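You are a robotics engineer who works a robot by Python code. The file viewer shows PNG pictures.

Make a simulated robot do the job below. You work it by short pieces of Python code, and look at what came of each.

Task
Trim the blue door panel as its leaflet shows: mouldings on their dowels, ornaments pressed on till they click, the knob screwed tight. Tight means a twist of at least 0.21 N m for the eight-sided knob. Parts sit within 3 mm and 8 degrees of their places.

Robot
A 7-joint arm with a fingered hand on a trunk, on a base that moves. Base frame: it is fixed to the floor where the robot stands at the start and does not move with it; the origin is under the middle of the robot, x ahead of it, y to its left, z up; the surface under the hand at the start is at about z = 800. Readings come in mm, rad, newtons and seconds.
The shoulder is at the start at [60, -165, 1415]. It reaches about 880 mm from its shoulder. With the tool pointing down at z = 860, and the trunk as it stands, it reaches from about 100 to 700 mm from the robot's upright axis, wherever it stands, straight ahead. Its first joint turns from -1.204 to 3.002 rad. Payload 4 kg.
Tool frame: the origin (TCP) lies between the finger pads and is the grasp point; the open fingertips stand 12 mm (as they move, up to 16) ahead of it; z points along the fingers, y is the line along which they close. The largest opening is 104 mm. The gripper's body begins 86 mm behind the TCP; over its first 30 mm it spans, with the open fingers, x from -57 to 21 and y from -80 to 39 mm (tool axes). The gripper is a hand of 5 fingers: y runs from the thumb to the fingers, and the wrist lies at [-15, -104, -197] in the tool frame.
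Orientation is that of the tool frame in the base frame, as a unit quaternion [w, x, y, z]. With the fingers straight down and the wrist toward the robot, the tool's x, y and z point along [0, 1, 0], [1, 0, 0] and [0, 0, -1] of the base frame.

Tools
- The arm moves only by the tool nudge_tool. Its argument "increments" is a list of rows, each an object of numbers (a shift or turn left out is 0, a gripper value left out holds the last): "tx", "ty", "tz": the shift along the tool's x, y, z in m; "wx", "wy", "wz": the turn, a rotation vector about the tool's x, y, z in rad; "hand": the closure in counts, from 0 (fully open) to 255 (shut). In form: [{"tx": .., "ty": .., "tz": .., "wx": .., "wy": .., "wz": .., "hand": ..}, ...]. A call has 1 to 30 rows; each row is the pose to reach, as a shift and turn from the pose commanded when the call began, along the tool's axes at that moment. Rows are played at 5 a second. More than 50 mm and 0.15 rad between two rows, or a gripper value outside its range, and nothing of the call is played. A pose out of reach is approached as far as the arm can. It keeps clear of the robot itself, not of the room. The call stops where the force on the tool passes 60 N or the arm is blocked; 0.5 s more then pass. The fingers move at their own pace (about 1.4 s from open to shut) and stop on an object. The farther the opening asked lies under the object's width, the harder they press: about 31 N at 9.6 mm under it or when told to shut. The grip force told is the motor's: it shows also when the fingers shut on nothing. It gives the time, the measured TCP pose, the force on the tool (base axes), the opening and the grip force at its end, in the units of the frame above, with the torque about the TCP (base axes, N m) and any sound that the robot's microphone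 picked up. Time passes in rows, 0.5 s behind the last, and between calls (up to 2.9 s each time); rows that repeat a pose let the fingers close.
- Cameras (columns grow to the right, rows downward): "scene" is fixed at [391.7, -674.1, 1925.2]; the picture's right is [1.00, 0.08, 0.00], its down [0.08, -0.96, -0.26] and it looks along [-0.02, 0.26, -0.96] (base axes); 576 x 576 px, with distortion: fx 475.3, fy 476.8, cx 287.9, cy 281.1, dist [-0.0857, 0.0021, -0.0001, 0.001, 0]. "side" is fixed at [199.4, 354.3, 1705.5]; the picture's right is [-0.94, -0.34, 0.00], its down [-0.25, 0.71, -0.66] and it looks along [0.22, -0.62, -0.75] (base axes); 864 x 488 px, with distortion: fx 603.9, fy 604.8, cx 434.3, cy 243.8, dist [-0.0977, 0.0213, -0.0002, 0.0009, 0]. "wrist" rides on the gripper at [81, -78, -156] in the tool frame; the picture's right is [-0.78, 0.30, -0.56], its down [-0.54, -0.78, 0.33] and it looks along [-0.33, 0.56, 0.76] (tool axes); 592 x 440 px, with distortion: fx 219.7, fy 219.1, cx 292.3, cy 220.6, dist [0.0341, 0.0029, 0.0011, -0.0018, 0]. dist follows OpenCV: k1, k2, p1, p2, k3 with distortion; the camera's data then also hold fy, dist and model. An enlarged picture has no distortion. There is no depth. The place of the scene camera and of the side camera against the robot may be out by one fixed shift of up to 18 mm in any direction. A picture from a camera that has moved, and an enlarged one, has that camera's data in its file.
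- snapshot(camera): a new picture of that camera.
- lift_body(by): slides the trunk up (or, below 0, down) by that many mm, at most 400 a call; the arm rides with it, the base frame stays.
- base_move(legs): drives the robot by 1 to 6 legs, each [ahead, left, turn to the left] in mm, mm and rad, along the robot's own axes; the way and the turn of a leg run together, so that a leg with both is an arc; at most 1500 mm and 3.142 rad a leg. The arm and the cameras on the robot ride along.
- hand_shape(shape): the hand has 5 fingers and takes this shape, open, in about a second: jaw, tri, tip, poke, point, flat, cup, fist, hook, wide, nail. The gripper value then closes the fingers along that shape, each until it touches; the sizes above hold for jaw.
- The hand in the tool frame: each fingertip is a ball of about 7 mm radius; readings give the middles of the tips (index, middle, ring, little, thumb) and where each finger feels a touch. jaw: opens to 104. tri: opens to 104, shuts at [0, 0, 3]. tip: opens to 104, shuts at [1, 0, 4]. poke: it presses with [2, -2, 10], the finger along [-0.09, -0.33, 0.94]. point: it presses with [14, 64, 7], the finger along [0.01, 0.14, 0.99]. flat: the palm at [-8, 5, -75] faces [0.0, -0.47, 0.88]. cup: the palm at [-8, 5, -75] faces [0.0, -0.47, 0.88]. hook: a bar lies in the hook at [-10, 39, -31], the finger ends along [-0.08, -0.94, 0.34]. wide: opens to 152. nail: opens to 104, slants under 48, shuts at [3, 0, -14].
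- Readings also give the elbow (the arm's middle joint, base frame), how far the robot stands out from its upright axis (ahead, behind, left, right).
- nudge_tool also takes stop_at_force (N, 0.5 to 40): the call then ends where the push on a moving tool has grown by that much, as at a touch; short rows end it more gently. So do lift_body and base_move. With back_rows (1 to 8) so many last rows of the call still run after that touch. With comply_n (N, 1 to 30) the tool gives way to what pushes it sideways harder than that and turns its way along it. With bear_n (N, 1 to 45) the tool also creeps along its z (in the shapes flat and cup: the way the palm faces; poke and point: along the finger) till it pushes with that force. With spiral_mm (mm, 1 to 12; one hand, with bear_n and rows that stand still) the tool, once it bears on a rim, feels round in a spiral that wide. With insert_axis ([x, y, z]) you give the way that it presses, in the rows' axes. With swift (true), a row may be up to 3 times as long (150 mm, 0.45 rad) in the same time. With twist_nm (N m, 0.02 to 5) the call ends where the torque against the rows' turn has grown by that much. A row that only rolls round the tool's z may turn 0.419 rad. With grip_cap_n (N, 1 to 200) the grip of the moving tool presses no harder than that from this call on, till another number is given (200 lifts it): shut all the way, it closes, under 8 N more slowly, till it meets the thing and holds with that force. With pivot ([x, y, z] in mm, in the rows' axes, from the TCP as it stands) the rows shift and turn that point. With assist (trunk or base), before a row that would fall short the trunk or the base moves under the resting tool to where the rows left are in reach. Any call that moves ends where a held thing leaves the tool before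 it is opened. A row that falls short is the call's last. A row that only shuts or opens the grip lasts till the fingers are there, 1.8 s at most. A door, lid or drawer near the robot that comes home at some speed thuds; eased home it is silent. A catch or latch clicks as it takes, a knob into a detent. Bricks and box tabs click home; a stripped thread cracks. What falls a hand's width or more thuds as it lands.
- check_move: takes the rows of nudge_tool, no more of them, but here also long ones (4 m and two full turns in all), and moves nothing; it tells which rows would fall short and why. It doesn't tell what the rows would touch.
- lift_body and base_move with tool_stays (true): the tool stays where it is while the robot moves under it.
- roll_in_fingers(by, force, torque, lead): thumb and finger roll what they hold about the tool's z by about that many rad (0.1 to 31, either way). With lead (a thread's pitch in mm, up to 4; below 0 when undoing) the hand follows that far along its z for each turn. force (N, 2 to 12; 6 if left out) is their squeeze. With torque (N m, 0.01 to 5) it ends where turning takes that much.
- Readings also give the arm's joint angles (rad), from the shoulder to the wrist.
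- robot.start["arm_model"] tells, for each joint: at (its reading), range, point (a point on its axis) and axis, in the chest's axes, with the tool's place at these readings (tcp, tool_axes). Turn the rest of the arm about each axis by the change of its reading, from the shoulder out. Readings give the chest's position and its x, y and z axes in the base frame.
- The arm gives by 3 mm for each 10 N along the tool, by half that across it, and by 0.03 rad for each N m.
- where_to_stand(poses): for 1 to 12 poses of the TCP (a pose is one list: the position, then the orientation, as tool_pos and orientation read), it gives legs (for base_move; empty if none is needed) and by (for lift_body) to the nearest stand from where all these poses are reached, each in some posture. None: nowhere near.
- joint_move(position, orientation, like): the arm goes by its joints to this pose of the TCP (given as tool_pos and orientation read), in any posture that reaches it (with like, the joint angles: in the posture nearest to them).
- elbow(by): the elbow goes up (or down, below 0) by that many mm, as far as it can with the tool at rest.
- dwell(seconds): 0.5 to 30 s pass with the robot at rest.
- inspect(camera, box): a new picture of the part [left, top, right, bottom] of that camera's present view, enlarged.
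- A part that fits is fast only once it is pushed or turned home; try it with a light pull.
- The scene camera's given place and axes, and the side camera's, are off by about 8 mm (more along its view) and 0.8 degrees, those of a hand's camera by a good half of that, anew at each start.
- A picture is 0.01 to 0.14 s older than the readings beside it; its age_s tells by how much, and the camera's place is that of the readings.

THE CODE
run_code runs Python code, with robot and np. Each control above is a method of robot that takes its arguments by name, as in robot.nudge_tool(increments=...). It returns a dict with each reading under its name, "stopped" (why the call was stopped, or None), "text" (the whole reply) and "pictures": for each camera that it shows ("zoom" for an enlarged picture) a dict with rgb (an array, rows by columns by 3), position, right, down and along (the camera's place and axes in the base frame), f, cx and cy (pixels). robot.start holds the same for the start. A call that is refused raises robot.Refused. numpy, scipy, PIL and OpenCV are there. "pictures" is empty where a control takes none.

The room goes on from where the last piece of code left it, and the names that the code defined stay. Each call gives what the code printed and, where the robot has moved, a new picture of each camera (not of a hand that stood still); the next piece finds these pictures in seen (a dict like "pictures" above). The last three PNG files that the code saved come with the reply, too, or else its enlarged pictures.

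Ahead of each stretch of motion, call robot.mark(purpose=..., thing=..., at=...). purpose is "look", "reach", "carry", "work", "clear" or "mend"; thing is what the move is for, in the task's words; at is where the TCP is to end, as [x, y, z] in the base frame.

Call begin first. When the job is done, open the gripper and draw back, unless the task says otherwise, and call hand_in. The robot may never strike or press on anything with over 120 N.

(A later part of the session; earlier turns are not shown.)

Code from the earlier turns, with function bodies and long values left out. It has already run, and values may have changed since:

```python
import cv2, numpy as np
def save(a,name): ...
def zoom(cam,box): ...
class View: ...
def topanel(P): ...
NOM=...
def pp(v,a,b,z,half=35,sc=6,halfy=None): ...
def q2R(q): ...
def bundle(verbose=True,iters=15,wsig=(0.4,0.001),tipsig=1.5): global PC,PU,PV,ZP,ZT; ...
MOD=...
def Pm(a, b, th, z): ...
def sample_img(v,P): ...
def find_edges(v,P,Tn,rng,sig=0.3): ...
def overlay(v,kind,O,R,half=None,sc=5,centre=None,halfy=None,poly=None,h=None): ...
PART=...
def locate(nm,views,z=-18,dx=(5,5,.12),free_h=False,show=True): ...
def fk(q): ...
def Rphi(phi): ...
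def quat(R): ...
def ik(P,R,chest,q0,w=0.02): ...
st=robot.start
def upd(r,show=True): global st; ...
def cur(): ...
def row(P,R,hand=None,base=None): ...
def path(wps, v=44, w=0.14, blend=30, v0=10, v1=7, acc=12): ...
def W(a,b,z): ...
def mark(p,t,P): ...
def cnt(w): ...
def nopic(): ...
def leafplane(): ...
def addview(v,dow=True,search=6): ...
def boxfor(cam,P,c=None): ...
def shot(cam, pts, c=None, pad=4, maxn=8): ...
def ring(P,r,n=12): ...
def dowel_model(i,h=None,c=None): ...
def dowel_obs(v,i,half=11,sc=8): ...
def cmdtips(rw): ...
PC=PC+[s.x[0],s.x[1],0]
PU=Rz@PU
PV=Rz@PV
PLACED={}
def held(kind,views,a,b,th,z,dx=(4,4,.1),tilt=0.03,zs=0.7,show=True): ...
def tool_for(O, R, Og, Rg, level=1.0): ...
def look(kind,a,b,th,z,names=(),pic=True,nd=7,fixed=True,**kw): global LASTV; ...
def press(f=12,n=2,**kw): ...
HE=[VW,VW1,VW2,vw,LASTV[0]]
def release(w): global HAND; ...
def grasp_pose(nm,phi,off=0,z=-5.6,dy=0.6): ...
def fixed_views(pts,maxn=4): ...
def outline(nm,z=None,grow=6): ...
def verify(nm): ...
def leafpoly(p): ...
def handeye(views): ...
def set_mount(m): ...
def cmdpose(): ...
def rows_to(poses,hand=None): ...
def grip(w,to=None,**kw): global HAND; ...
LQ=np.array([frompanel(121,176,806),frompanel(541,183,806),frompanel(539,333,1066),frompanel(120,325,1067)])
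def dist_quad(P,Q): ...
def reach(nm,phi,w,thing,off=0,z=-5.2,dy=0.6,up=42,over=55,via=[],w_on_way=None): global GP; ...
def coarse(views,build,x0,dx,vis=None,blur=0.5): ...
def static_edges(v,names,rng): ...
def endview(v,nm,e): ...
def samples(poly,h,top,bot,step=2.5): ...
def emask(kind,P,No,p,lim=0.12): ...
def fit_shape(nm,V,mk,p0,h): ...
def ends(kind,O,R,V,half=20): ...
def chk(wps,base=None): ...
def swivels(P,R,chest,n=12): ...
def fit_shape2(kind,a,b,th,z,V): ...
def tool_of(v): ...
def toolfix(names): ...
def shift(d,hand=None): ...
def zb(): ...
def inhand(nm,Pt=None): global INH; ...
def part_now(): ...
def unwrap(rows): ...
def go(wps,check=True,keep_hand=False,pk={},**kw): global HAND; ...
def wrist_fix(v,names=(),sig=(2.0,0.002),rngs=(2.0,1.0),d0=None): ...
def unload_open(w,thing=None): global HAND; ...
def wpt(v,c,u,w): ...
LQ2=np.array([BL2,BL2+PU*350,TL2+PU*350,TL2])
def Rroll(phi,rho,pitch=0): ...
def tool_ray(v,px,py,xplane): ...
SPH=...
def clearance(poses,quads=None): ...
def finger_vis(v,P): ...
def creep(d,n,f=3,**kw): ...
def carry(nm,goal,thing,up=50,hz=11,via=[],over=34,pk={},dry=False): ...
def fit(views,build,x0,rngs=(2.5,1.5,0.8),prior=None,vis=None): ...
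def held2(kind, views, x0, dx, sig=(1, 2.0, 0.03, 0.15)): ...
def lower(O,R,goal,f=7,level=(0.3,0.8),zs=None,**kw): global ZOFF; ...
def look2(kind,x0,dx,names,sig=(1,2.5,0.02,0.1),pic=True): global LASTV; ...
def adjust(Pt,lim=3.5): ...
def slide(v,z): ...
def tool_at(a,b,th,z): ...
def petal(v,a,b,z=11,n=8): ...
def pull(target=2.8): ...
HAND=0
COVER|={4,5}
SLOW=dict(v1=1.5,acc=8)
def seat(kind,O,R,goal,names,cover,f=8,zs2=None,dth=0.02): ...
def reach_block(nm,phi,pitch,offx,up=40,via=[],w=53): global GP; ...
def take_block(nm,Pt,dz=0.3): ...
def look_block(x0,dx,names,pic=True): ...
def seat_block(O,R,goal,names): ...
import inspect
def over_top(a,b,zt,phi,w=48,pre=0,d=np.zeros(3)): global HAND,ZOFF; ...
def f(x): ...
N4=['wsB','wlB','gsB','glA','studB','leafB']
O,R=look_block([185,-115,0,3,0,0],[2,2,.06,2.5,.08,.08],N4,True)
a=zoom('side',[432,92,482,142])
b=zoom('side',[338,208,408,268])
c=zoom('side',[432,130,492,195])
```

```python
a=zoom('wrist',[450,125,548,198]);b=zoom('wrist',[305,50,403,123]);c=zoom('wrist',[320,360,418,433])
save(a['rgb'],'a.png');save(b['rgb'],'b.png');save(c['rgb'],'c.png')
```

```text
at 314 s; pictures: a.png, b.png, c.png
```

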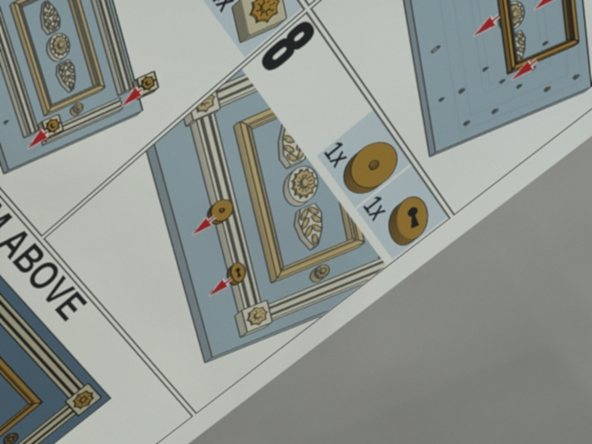

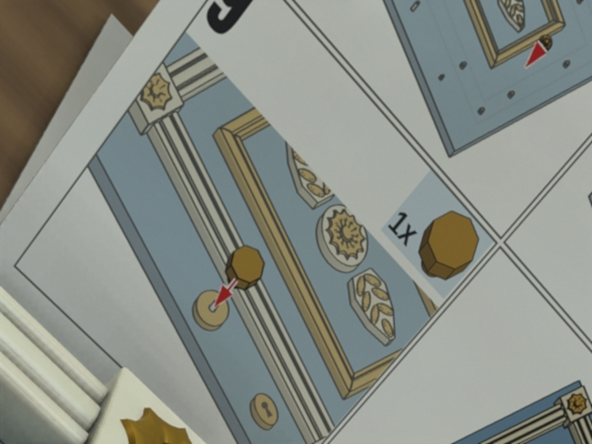

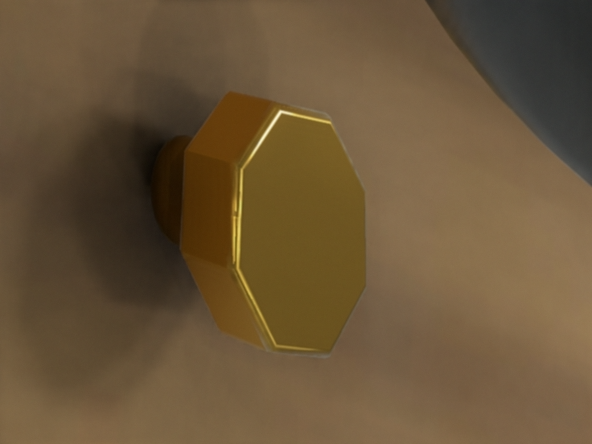

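```python
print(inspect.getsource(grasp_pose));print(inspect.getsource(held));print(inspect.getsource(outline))
print({k:MOD[k][1] for k in MOD})
V=fixed_views(outline('key'));x,(O,R)=held('key',V,*PART['key'][1:],-18,dx=(2,2,.08),zs=.3)
save(np.hstack([overlay(v,'key',O,R,half=26,sc=7) for v in V]),'q.png')
V=fixed_views(outline('b4'))
print(NOM[26])
Rk=Rphi(8.5);Gk=W(403.7,122,-5)
wps=[(cmdpose()[0]+[0,0,45],cmdpose()[1],HAND),(Gk+[0,0,50],Rk,cnt(46)),(Gk,Rk,cnt(46))]
print(clearance(path(wps)),chk(wps))
wps+= [(Gk+[0,0,55],Rk),(W(110,-158,50),Rphi(90)),(W(110,-158,12),Rphi(90))];print(chk(wps))
```

```text
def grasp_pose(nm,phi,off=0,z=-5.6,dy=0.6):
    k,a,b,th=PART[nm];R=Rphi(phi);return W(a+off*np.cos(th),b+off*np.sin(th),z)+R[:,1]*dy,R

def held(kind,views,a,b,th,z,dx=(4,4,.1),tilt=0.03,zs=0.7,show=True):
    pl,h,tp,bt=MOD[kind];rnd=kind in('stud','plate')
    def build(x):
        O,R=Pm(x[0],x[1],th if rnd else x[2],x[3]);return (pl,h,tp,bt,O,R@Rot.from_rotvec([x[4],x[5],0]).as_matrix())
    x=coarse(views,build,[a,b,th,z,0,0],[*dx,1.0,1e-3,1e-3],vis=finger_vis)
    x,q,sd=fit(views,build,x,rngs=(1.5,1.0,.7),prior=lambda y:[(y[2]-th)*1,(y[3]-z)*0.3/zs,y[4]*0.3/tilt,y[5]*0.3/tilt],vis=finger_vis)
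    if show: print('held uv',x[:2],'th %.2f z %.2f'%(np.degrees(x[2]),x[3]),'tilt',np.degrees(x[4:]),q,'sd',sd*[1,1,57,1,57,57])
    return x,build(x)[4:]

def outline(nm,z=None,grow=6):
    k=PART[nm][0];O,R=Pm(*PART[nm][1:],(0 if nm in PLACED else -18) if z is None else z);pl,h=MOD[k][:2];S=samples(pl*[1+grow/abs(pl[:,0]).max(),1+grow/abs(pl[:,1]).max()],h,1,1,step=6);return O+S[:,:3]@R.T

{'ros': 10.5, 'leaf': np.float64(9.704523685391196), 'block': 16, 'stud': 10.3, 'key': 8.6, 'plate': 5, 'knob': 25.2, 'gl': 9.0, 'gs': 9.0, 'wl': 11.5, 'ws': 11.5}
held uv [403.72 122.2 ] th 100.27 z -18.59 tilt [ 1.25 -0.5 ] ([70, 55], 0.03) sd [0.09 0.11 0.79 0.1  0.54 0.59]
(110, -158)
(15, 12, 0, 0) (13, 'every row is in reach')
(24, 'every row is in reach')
at 314 s; pictures: scene, wrist, side, q.png
```

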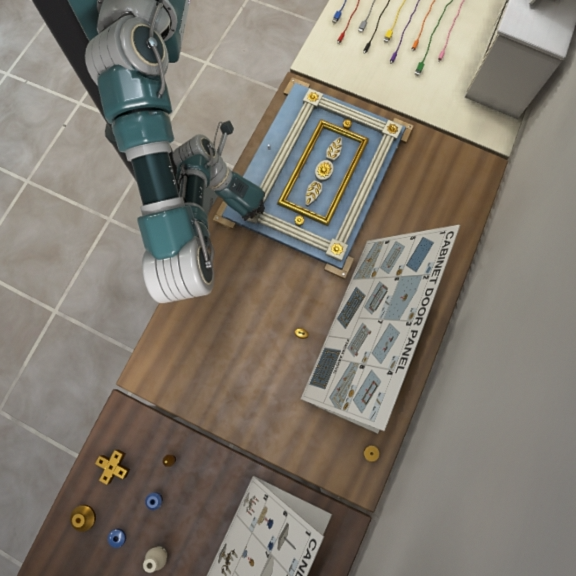

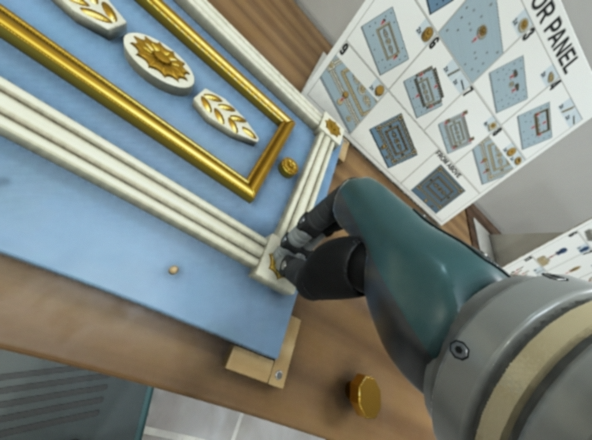

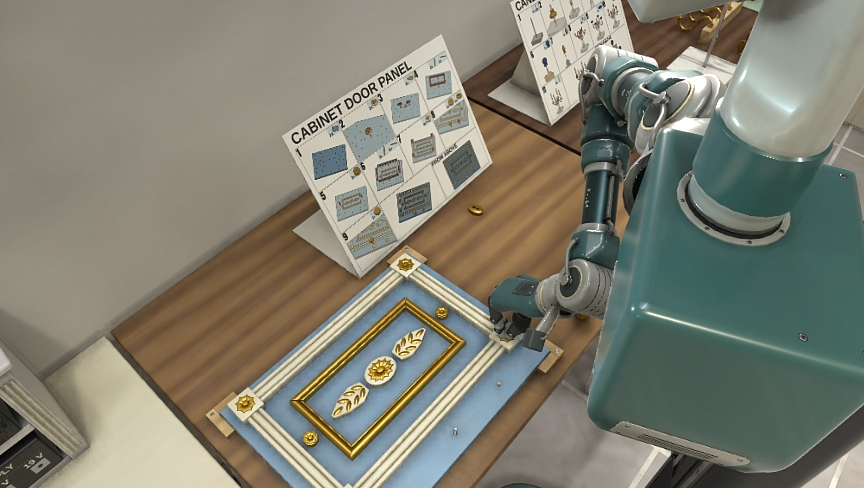

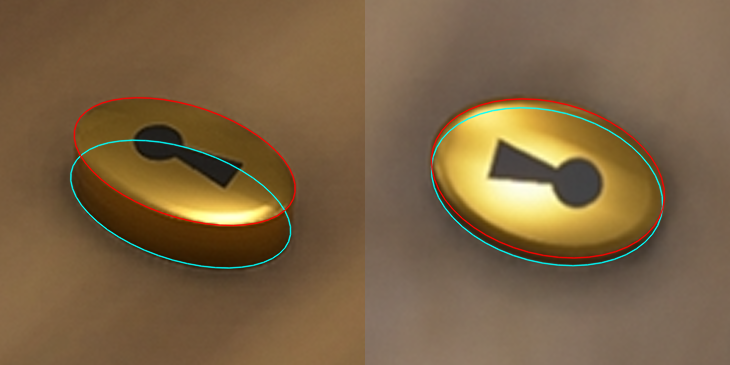

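```python
PART['key']=['key',403.7,122.2,np.radians(99.3)]
Rk=Rroll(9.3,0,-2);Gk=W(403.7,122.2,-4)-Rphi(9.3)[:,1]*0.5;GP=(Gk,Rk);P0,R0=cmdpose();mark('reach','keyhole plate',Gk)
wps=[(P0+[0,0,48],R0,HAND),(Gk+[0,0,52]-PV*8,Rk,cnt(44)),(Gk,Rk,cnt(44))]
print(clearance(path(wps)));go(wps,pk=dict(blend=25,v1=3))
Pt,v=toolfix(['key','b3','wsB']);print('goal',topanel(Gk)-[0,0,ZP]);print(st['fingertips'])
V=verify('b4')
z=zoom('wrist',[225,205,343,298]);save(z['rgb'],'z.png')
z=zoom('side',[440,185,512,235]);save(z['rgb'],'z2.png')
```

```text
(17, 12, 0, 0)
t318 uvz(403.1 120.5 -4.5) phi 9.2 tilt(-0.6 1.8) F[-0.6, -0.4, 0.0] T[0.03, 0.01, 0.02] w41.8 g0.1 | joints allow a turn about the tool's z of: [2.618, 0.0]
wrist fix: dowels [] edges 85 med 0.28 [-0.1  -1.12  1.22  1.05 -0.23 -1.44]
tcp by camera [402.94 122.51  -5.72] cam reading [403.57 120.88  -5.19] commanded [403.78 121.63  -3.43]
goal [403.78 121.71  -4.  ]
[[9.1, 28.2, 3.8], [-9.5, 28.2, 4.3], [-25.2, -7.2, -54.7], [-36.5, -7.9, -61.8], [0.6, -30.1, 3.5]]
held uv [ 185.15 -115.1 ] th 0.74 z 0.31 tilt [-0.28 -0.12] ([86, 92], 0.01) sd [0.07 0.1  0.15 0.09 0.3  0.26]
at 318 s; pictures: scene, wrist, side, z.png, z2.png
```

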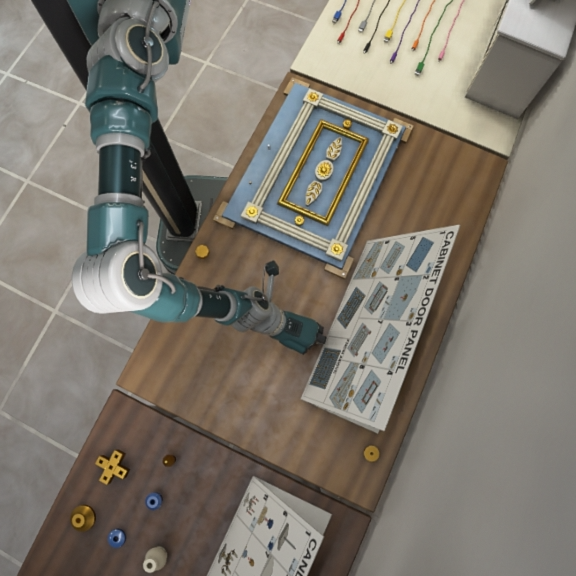

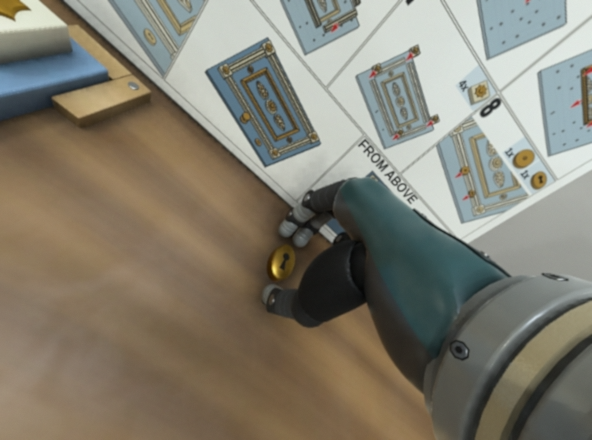

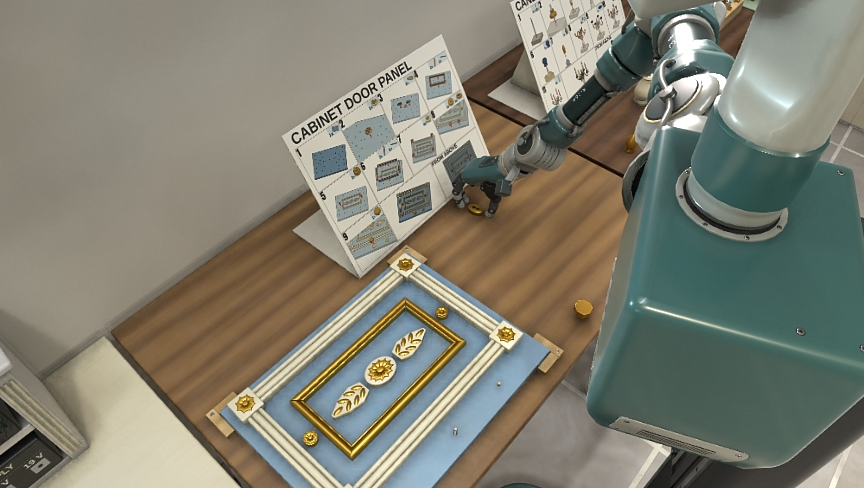

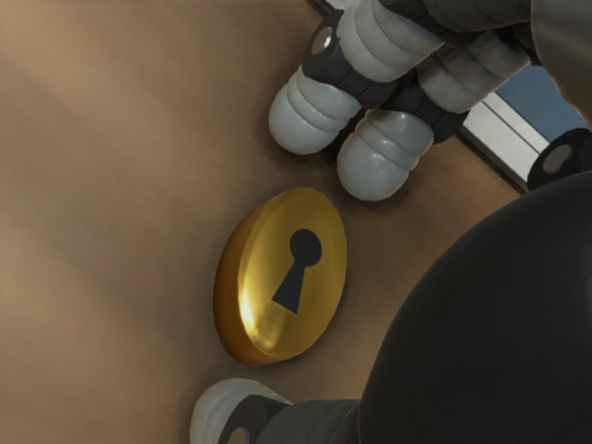

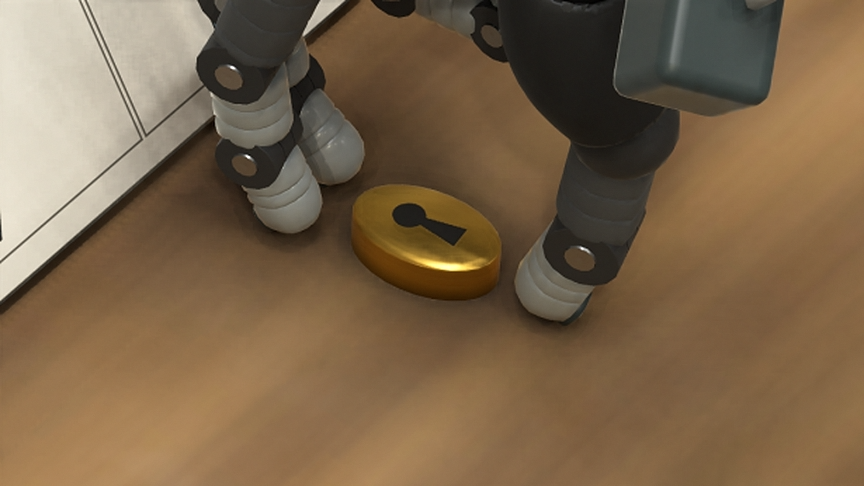

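```python
Gz=Gk+[0,0,-2.4];Pc,Rc=cmdpose();d=Gz-Pt;print(topanel(PC+d)-[0,0,PC[2]])
grip(21,to=(Pc+d*0.85,Rc));print(st['fingertips'])
O,R=look('key',*PART['key'][1:],-18,names=['b3','wsB'],pic=False)
x,(O,R)=held2('key',LASTV,[*topanel(O)[:2],PART['key'][3],-18,0,0],[3,3,.2,1,.05,.05],(1,2,.08,.08))
save(np.hstack([overlay(v,'key',O,R,half=26,sc=6) for v in LASTV]),'q.png')
z=zoom('side',[440,185,512,235]);save(z['rgb'],'z2.png')
```

```text
[ 0.84 -0.8  -0.68]
t319 uvz(405.1 120.4 -5.5) phi 9.2 tilt(-0.6 1.8) F[0.6, 0.7, -0.2] T[-0.02, -0.01, 0.01] w24.6 g10.2 | touch: [[5.2, 13.6, 2.8], [-6.0, 15.4, 3.9], -, -, [-1.6, -16.6, 2.7]] ; joints allow a turn about the tool's z of: [2.618, 0.0]
[[8.9, 16.4, 4.5], [-9.4, 19.1, 4.1], [-24.3, -7.4, -59.7], [-35.8, -7.7, -66.3], [0.4, -21.1, 1.8]]
wrist fix: dowels [] edges 0 med 0.00 [0. 0. 0. 0. 0. 0.]
held uv [404.82 121.  ] th 97.28 z -17.70 tilt [1.22 1.98] ([34, 37], 0.03) sd [0.2  0.39 2.22 0.3  0.63 1.45]
held uv [404.69 120.43] th 93.63 z -17.53 tilt [1.21 6.16] ([33, 38], 0.01) sd [0.2  0.39 2.37 0.33 0.74 1.99]
at 319 s; pictures: scene, wrist, side, q.png, z2.png
```

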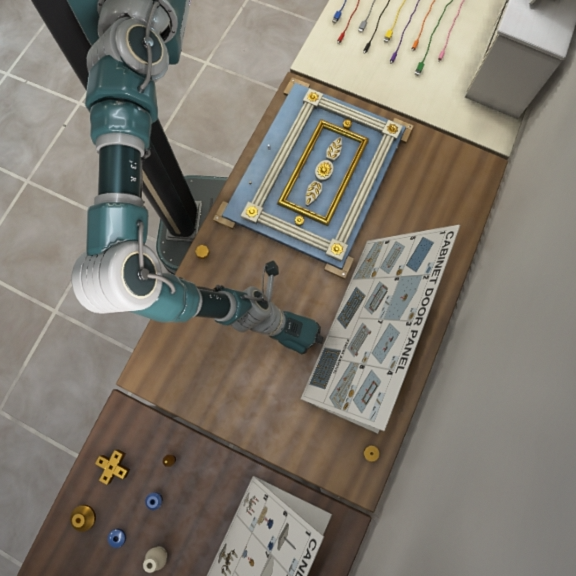

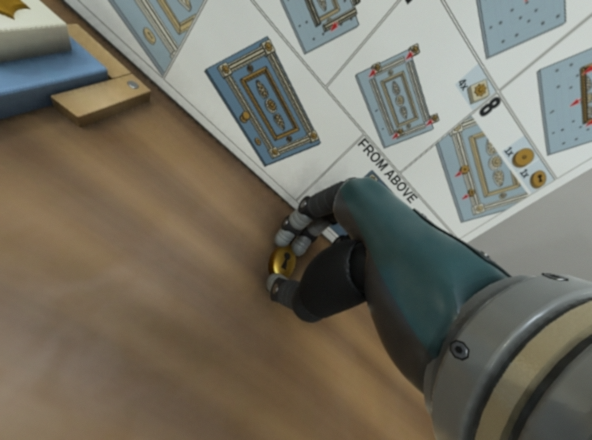

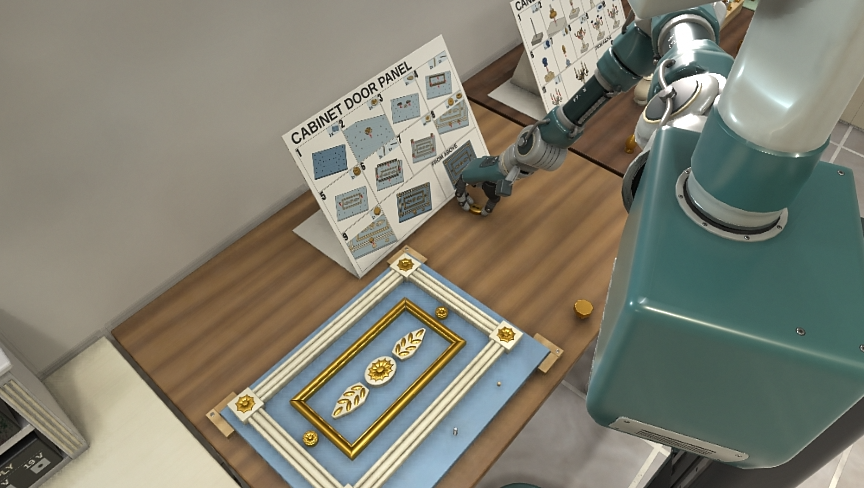

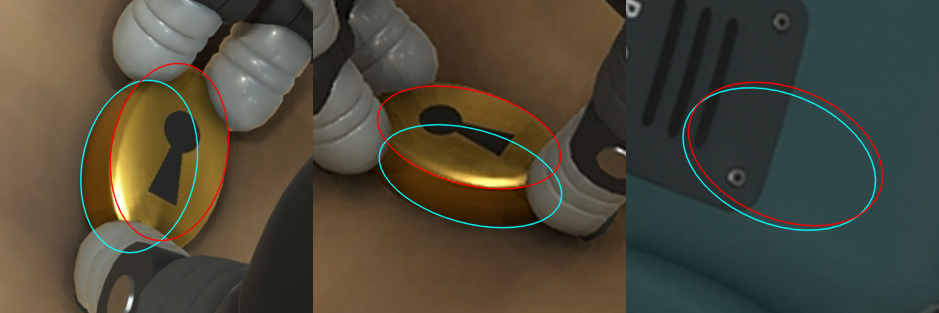

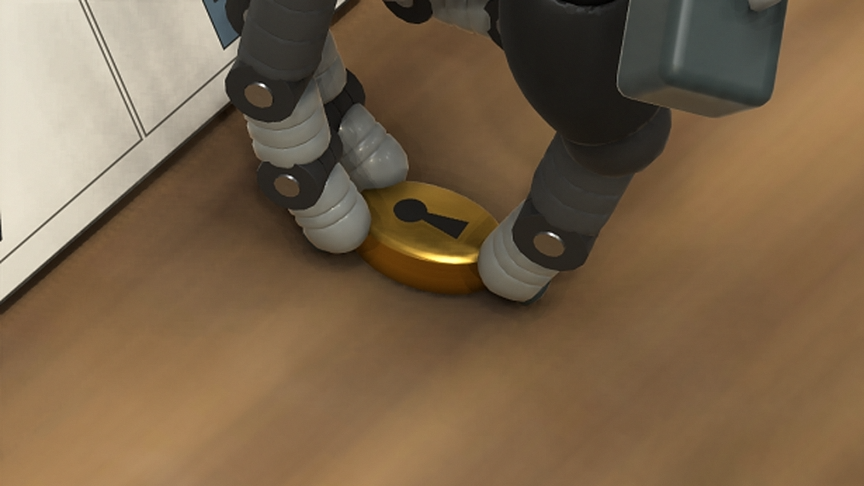

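```python
def keymark1(v,C,th):
    ex=PU*np.cos(th)+PV*np.sin(th);ey=np.cross([0,0,1],ex);sc=10;h=16
    im=v.patch(C,h,sc,ex,ey,h).astype(float);mx=im.max(2);sat=im[...,0]-im[...,2]
    m=((sat<22)&(mx<105)&(mx>3)).astype(np.uint8);m=cv2.morphologyEx(m,cv2.MORPH_OPEN,np.ones((5,5)))
    n,lab,stt,cen=cv2.connectedComponentsWithStats(m)
    ks=[k for k in range(1,n) if 4500<stt[k,4]<13000 and np.linalg.norm(cen[k]-h*sc)<70]
    if not ks: return None
    yy,xx=np.nonzero(lab==ks[0]);p=np.c_[xx,yy]/sc-h;c=p.mean(0);w,U=np.linalg.eigh(np.cov((p-c).T));d=U[:,1]*np.sign(U[0,1])
    s_=(p-c)@d;mid=c+d*(np.percentile(s_,99.5)+np.percentile(s_,.5))/2
    return C+ex*mid[0]+ey*mid[1],th+np.arctan2(d[1],d[0]),np.ptp(s_),len(p)/sc/sc
def keymark(views,C,th):
    for it in range(2):
        A=np.zeros((3,3));b=np.zeros(3);out=[]
        for v in views:
            r=keymark1(v,C,th)
            if r is None: continue
            p=v.pose()[0];d=r[0]-p;d/=np.linalg.norm(d);M=np.eye(3)-np.outer(d,d);A+=M;b+=M@p;out.append((v,r))
        A[2,2]+=0.01;b[2]+=0.01*C[2];C=np.linalg.solve(A,b)
    for v,r in out: print('  ',v.cam if hasattr(v,'cam') else '',topanel(r[0])-[0,0,ZP],'th %.1f len %.1f area %.0f'%(np.degrees(r[1]),r[2],r[3]))
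    return C,[r[1] for v,r in out]
print('before grip');C,_=keymark([v for v in [HE[-1]]],W(403.7,122.2,-9),np.radians(99))
print('now');C,ths=keymark(LASTV,W(404.7,121,-9),np.radians(97));print(topanel(C)-[0,0,ZP])
```

```text
before grip
   wrist [404.15 122.68  -9.  ] th 99.1 len 15.7 area 71
now
   wrist [406.56 121.81 -10.72] th 101.9 len 15.9 area 72
   side [407.13 123.97 -10.72] th 102.2 len 15.6 area 64
[406.91 123.05 -10.98]
at 319 s; pictures: none, as the robot has not moved
```

```python
vw=LASTV[0];P0,R0=tool_of(vw);r_=keymark1(vw,W(405,121.5,topanel(P0)[2]-ZP-2.0),np.radians(100))
O=r_[0]-[0,0,9.9];R=Pm(0,0,r_[1],0)[1];INH=(R0.T@(O-P0),R0.T@R);print(INH[0])
Pc,Rc=cmdpose()
carry('key',(110,-158,np.pi),'keyhole plate',up=0,via=[(Pc+[0,0,25],Rc),(Pc+[0,0,62]-PV*25,Rc)],over=40,hz=11,pk=SLOW)
NK=['wlB','b4','glA']
a,b,th,z=part_now();print(a,b,np.degrees(th),z)
O,R=look('key',a,b,th,z,names=NK,pic=True)
C,ths=keymark(LASTV,O+[0,0,9.9],np.pi);print(topanel(C)-[0,0,ZP+9.9])
```

```text
[-1.56  0.05 11.9 ]
leaflet clearance (22, 0, 0, 0)
t324 uvz(108.6 -159.3 21.7) phi 87.1 tilt(-1.9 0.2) F[-0.2, 0.2, -0.2] T[-0.01, 0.04, 0.01] w26.5 g12.6 | touch: [[5.7, 13.8, 2.8], [-5.6, 14.7, 4.1], -, -, [-1.4, -16.3, 3.5]] ; joints allow a turn about the tool's z of: [2.967, -0.524]
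108.83775848223658 -157.45552295921658 179.90695870463261 9.310817716551469
wrist fix: dowels [] edges 132 med 0.56 [-0.26 -2.06  1.05 -5.22  0.93  1.96]
held uv [ 108.87 -159.07] th 180.76 z 9.96 tilt [ 3.5  -0.26] ([34, 16], 0.04) sd [0.28 0.18 1.67 0.34 0.75 1.27]
   wrist [ 108.78 -158.66   19.86] th 181.1 len 15.7 area 69
[ 108.78 -158.66    9.96]
at 324 s; pictures: scene, wrist, side, q.png
```

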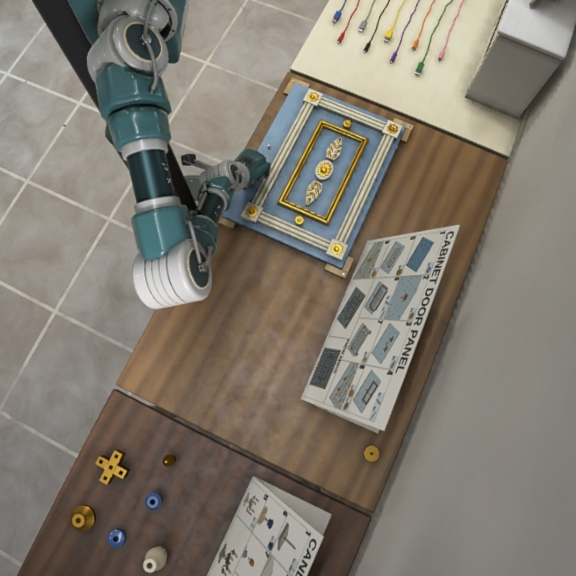

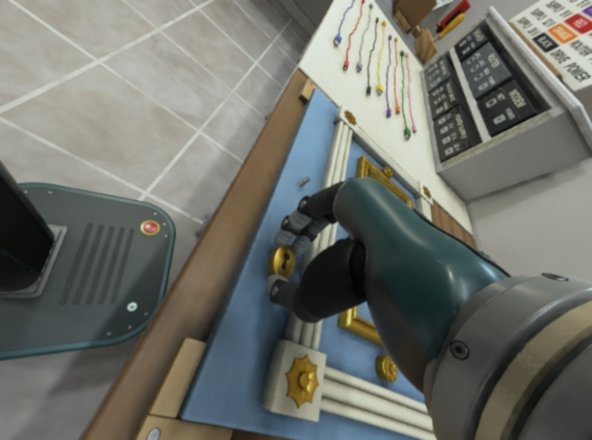

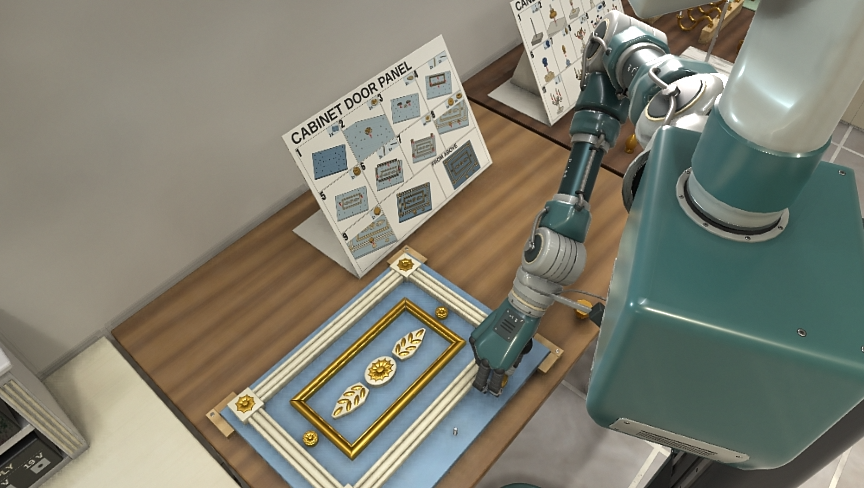

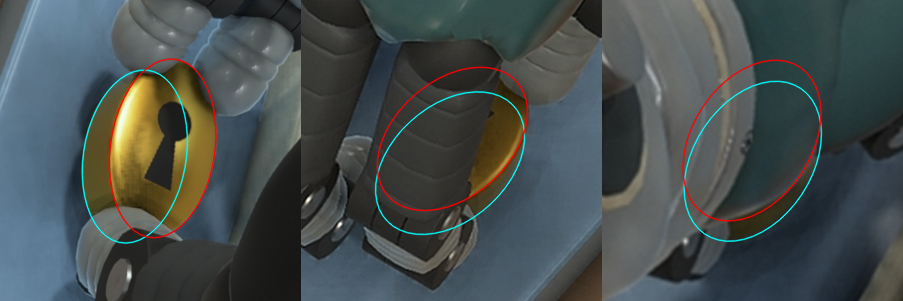

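```python
PART['b4']=['block',185.15,-115.1,np.radians(.74)]
vw=LASTV[0]
save(np.hstack([overlay(vw,'block',*Pm(*PART['b4'][1:],0),half=36,sc=6),overlay(vw,'wl',*Pm(*PART['wlB'][1:],0),half=36,sc=6,centre=W(140,-125,5))]),'q.png')
```

```text
at 324 s; pictures: q.png
```

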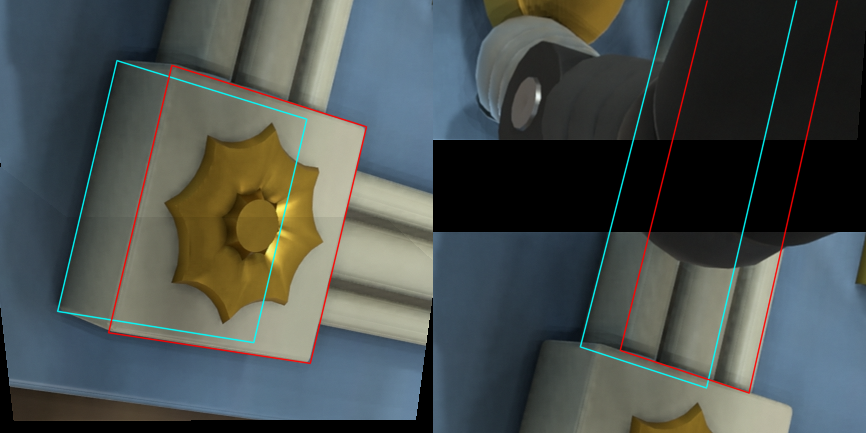

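```python
def look_key(z,names=['b4','wlB'],pic=True):
    global LASTV
    c=robot.snapshot(camera='wrist')['pictures']['wrist'];v0=View('wrist',[c]);a,b,th,zz=part_now()
    pts=np.vstack([ring(W(a,b,zz+5),20,8),outline('b4'),[W(u,-129,5) for u in(20,40,60,150)]])
    vw=shot('wrist',pts,c,maxn=14);wrist_fix(vw,names);P0,R0=tool_of(vw)
    Cg=P0+R0@(INH[0]+INH[1]@[0,0,9.9]);r_=keymark1(vw,Cg,np.pi);O=r_[0]-[0,0,9.9];R=Pm(0,0,r_[1],0)[1];LASTV=[vw]
    print('key',topanel(O)-[0,0,ZP],'th %.1f'%np.degrees(r_[1]),'nominal %.1f %.1f %.1f'%(a,b,zz),'in hand',R0.T@(O-P0))
    if pic: save(overlay(vw,'key',O,R,half=26,sc=8),'q.png')
    return O,R
O,R=look_key(10,['b4'],False);O,R=look_key(10)
mark('work','keyhole plate',W(110,-159.5,12))
O=0.7*O+0.3*W(108.8,-157.6,9.5)
lower(O,R,(110,-158,np.pi),level=(0,0),zs=[O[2]-ZP-0.8,7.5,6,4.5,3,1.5,0,-1.5,-3],f=5)
O,R=look_key(3)
```

```text
wrist fix: dowels [] edges 50 med 0.16 [-0.54 -1.83 -0.74  0.22  0.31 -0.35]
key [ 108.66 -159.36   10.26] th 181.2 nominal 108.8 -157.5 9.3 in hand [-1.25 -0.74 11.87]
wrist fix: dowels [] edges 83 med 0.42 [-0.56 -1.61 -0.14 -0.56  2.02  1.9 ]
key [ 108.57 -158.79    9.83] th 181.0 nominal 108.8 -157.5 9.3 in hand [-1.25 -0.76 11.87]
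t326 uvz(110.6 -159.5 11.4) phi 86.1 tilt(-2.0 0.2) F[0.7, 0.7, 3.1] T[-0.05, -0.02, 0.03] w26.8 g19.2 | touch: [[4.7, 13.8, 2.5], [-6.2, 15.2, 4.9], -, -, [-0.9, -16.3, 4.0]] ; joints allow a turn about the tool's z of: [2.967, -0.524] ; heard: snap
   part bottom at -0.1
wrist fix: dowels [] edges 76 med 0.34 [-1.83 -0.64  0.72  0.02  3.63  4.56]
key [ 109.67 -157.51   -0.75] th 180.6 nominal 109.9 -156.7 0.3 in hand [-1.89 -0.38 11.88]
at 326 s; pictures: scene, wrist, side, q.png
```

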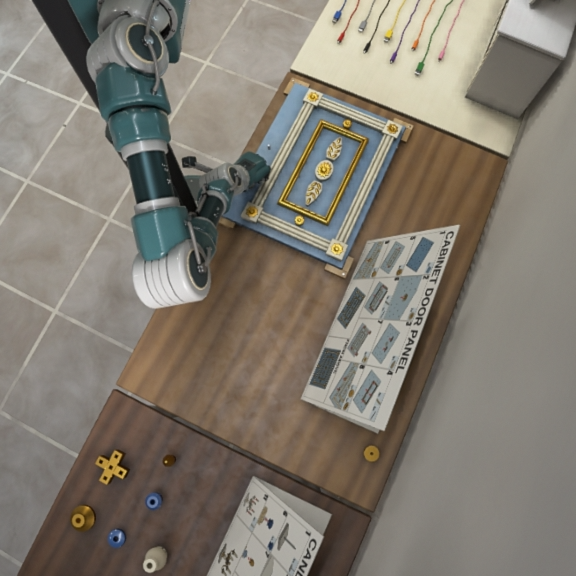

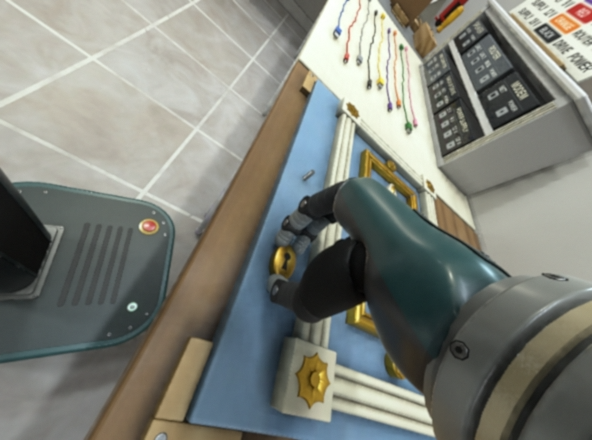

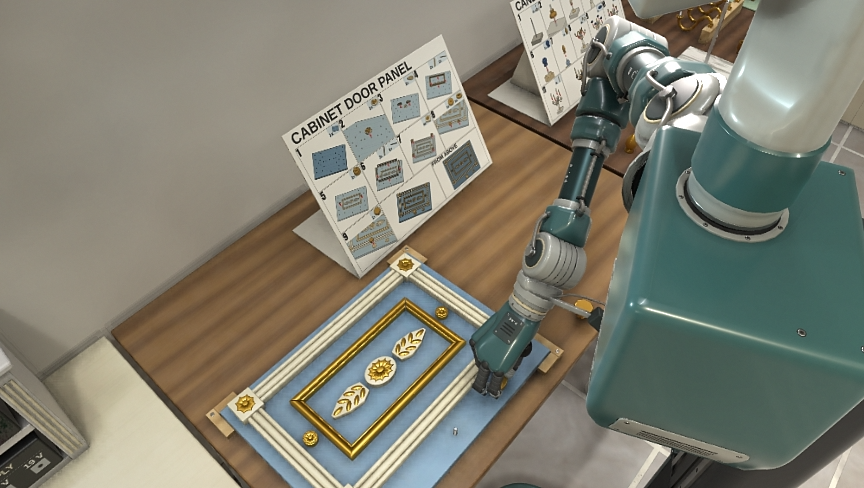

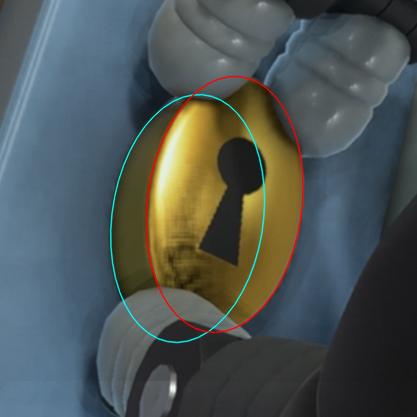

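```python
r=pull(2.5);O,R=look_key(0,pic=False);nopic()
```

```text
t327 uvz(109.8 -158.7 12.3) phi 86.1 tilt(-2.0 0.2) F[2.2, 0.9, -1.6] T[0.0, 0.0, -0.03] w26.6 g17.5 | touch: [[5.2, 13.9, 3.0], [-6.3, 16.1, 3.3], -, -, [-0.3, -16.1, 1.4]] ; joints allow a turn about the tool's z of: [2.967, -0.524]
   part bottom at -0.9
wrist fix: dowels [] edges 79 med 0.39 [-0.41 -1.17 -1.26 -0.27  3.12  2.09]
key [ 109.89 -158.1     0.13] th 180.4 nominal 109.4 -157.6 -1.3 in hand [-2.01 -0.64 11.87]
at 327 s; pictures: scene, wrist, side
```

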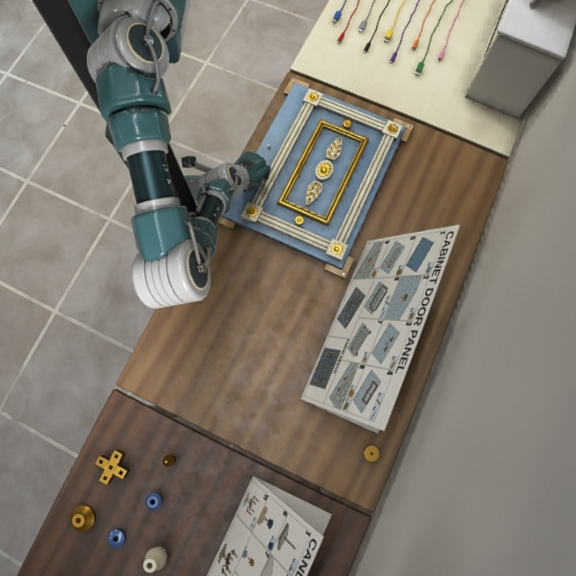

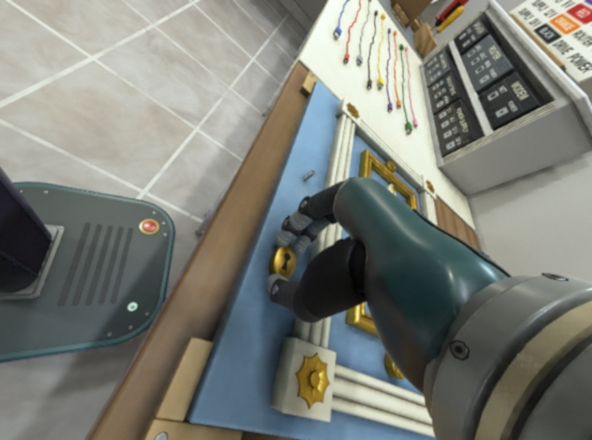

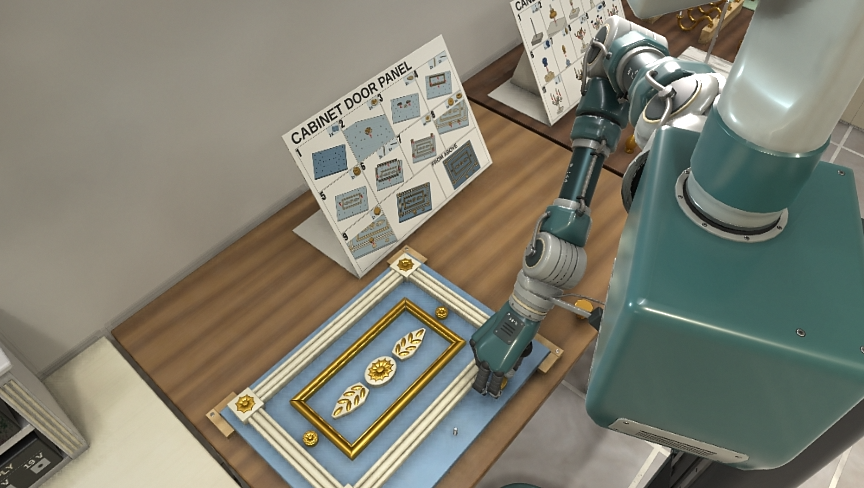

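```python
PART['key']=['key',110,-158,np.pi];PLACED['key']=1;COVER.add(26)
a=zoom('scene',[300,370,420,490]);b=zoom('side',[280,120,420,290]);c=zoom('side',[440,30,600,160])
save(a['rgb'],'a.png');save(b['rgb'],'b.png');save(c['rgb'],'c.png')
print([topanel(p)-[0,0,ZP] for p in LQ],[topanel(p)-[0,0,ZP] for p in LQ2]);print(SPH)
```

```text
[array([121.  , 176.  , -12.73]), array([541.  , 183.  , -12.73]), array([539.  , 333.  , 247.27]), array([120.  , 325.  , 248.27])] [array([741.06, 157.99, -13.92]), array([1091.06,  157.99,  -13.92]), array([1089.85,  309.11,  246.35]), array([739.85, 309.11, 246.35])]
[[   0.   42.  -26.   17.]
 [   0.  -30.  -25.   12.]
 [ -35.   15.  -65.   24.]
 [   0.   20.  -70.   24.]
 [ -15.  -20. -100.   40.]
 [ -15.  -60. -140.   38.]
 [ -15.  -80. -165.   36.]
 [ -15. -104. -197.   50.]
 [  86.  -86. -167.   22.]
 [  45.  -90. -175.   15.]]
at 327 s; pictures: a.png, b.png, c.png
```

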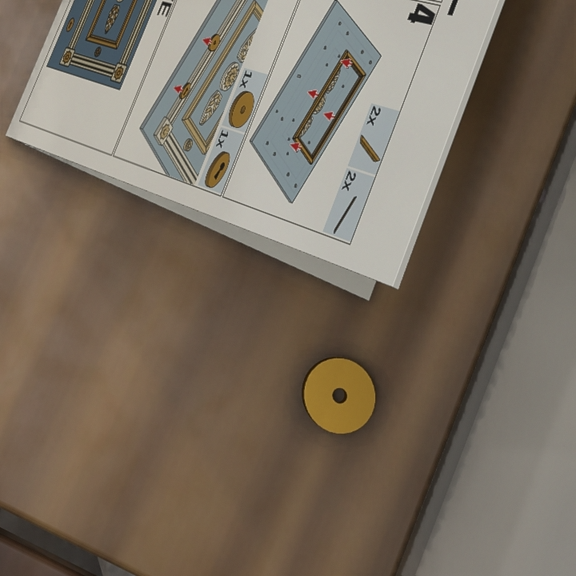

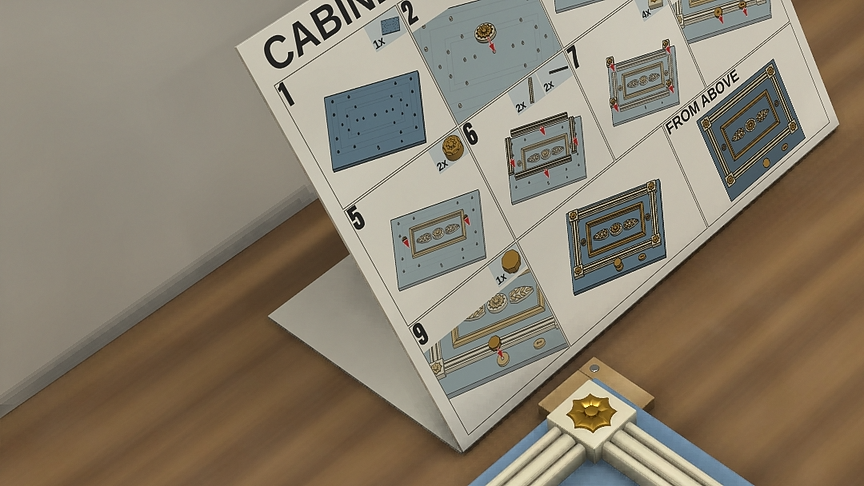

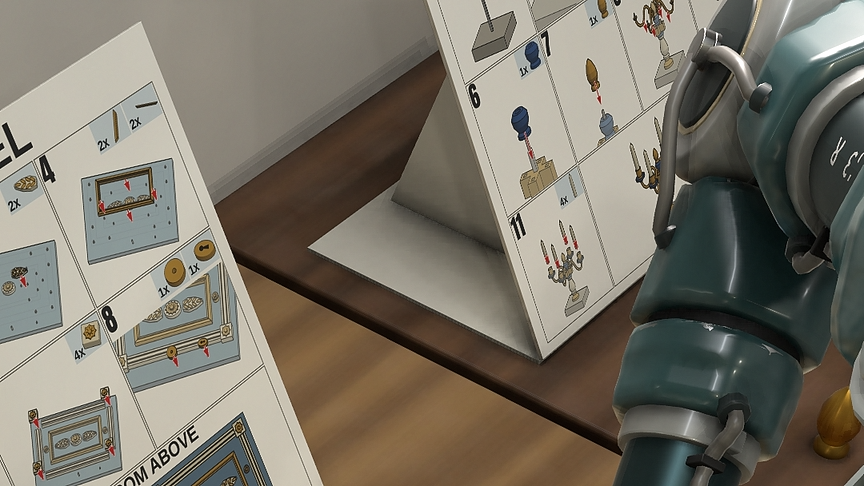

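```python
for cam in('scene','side'):
    c=robot.snapshot(camera=cam)['pictures'][cam];print(cam,topanel(View(cam,[c]).pose()[0])-[0,0,ZP])
ims=[]
for cam,u in(('scene',600),('side',620),('scene',0),('side',0)):
    v=shot(cam,np.array([W(u+du,vv,-18) for du in(-20,20) for vv in(400,440,480,520)]),maxn=6)
    ims.append(pp(v,u,450,-18,half=25,sc=5,halfy=70))
save(np.hstack(ims),'a.png')
v=shot('scene',ring(W(585,379,-15),24,8));x=locate('plate',[v],free_h=False)
save(overlay(v,'plate',*Pm(*PART['plate'][1:],-18),half=26,sc=10),'b.png')
```

```text
scene [ 578.52  167.27 1106.32]
side [-307.45 -381.58  882.24]
plate [584.65 378.52] -5.63 h 5.0 ([48], 0.0) [0.07 0.08]
at 327 s; pictures: a.png, b.png
```

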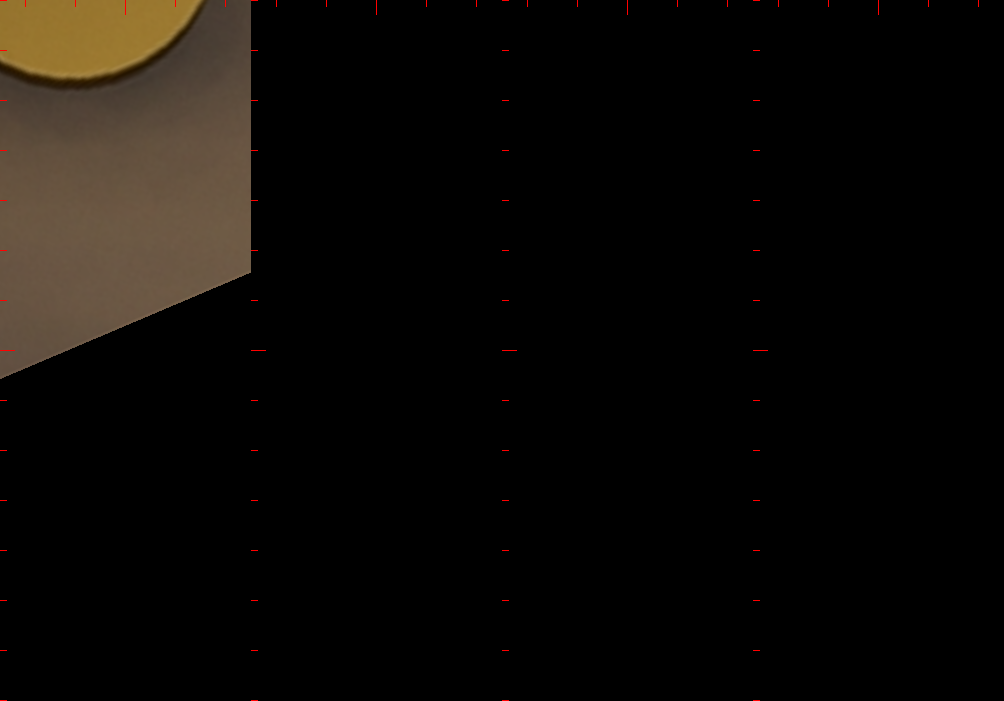

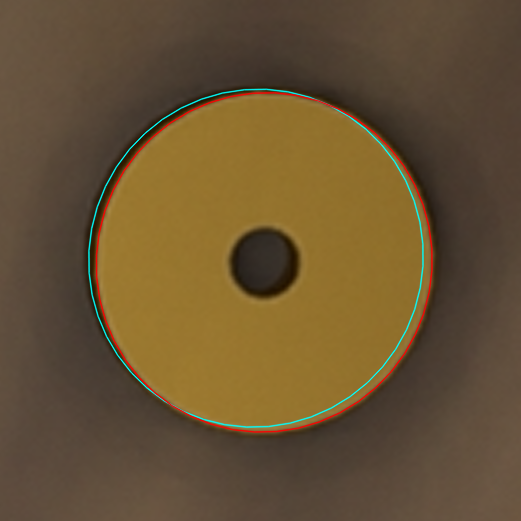

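```python
ims=[]
for cam,u in(('scene',600),('side',640),('scene',-100),('side',-100)):
    v=shot(cam,np.array([W(u+du,vv,-18) for du in(-20,20) for vv in(400,440,480,520)]),maxn=6)
    ims.append(pp(v,u,450,ZP-18,half=25,sc=5,halfy=70))
save(np.hstack(ims),'a.png')
```

```text
at 327 s; pictures: a.png
```

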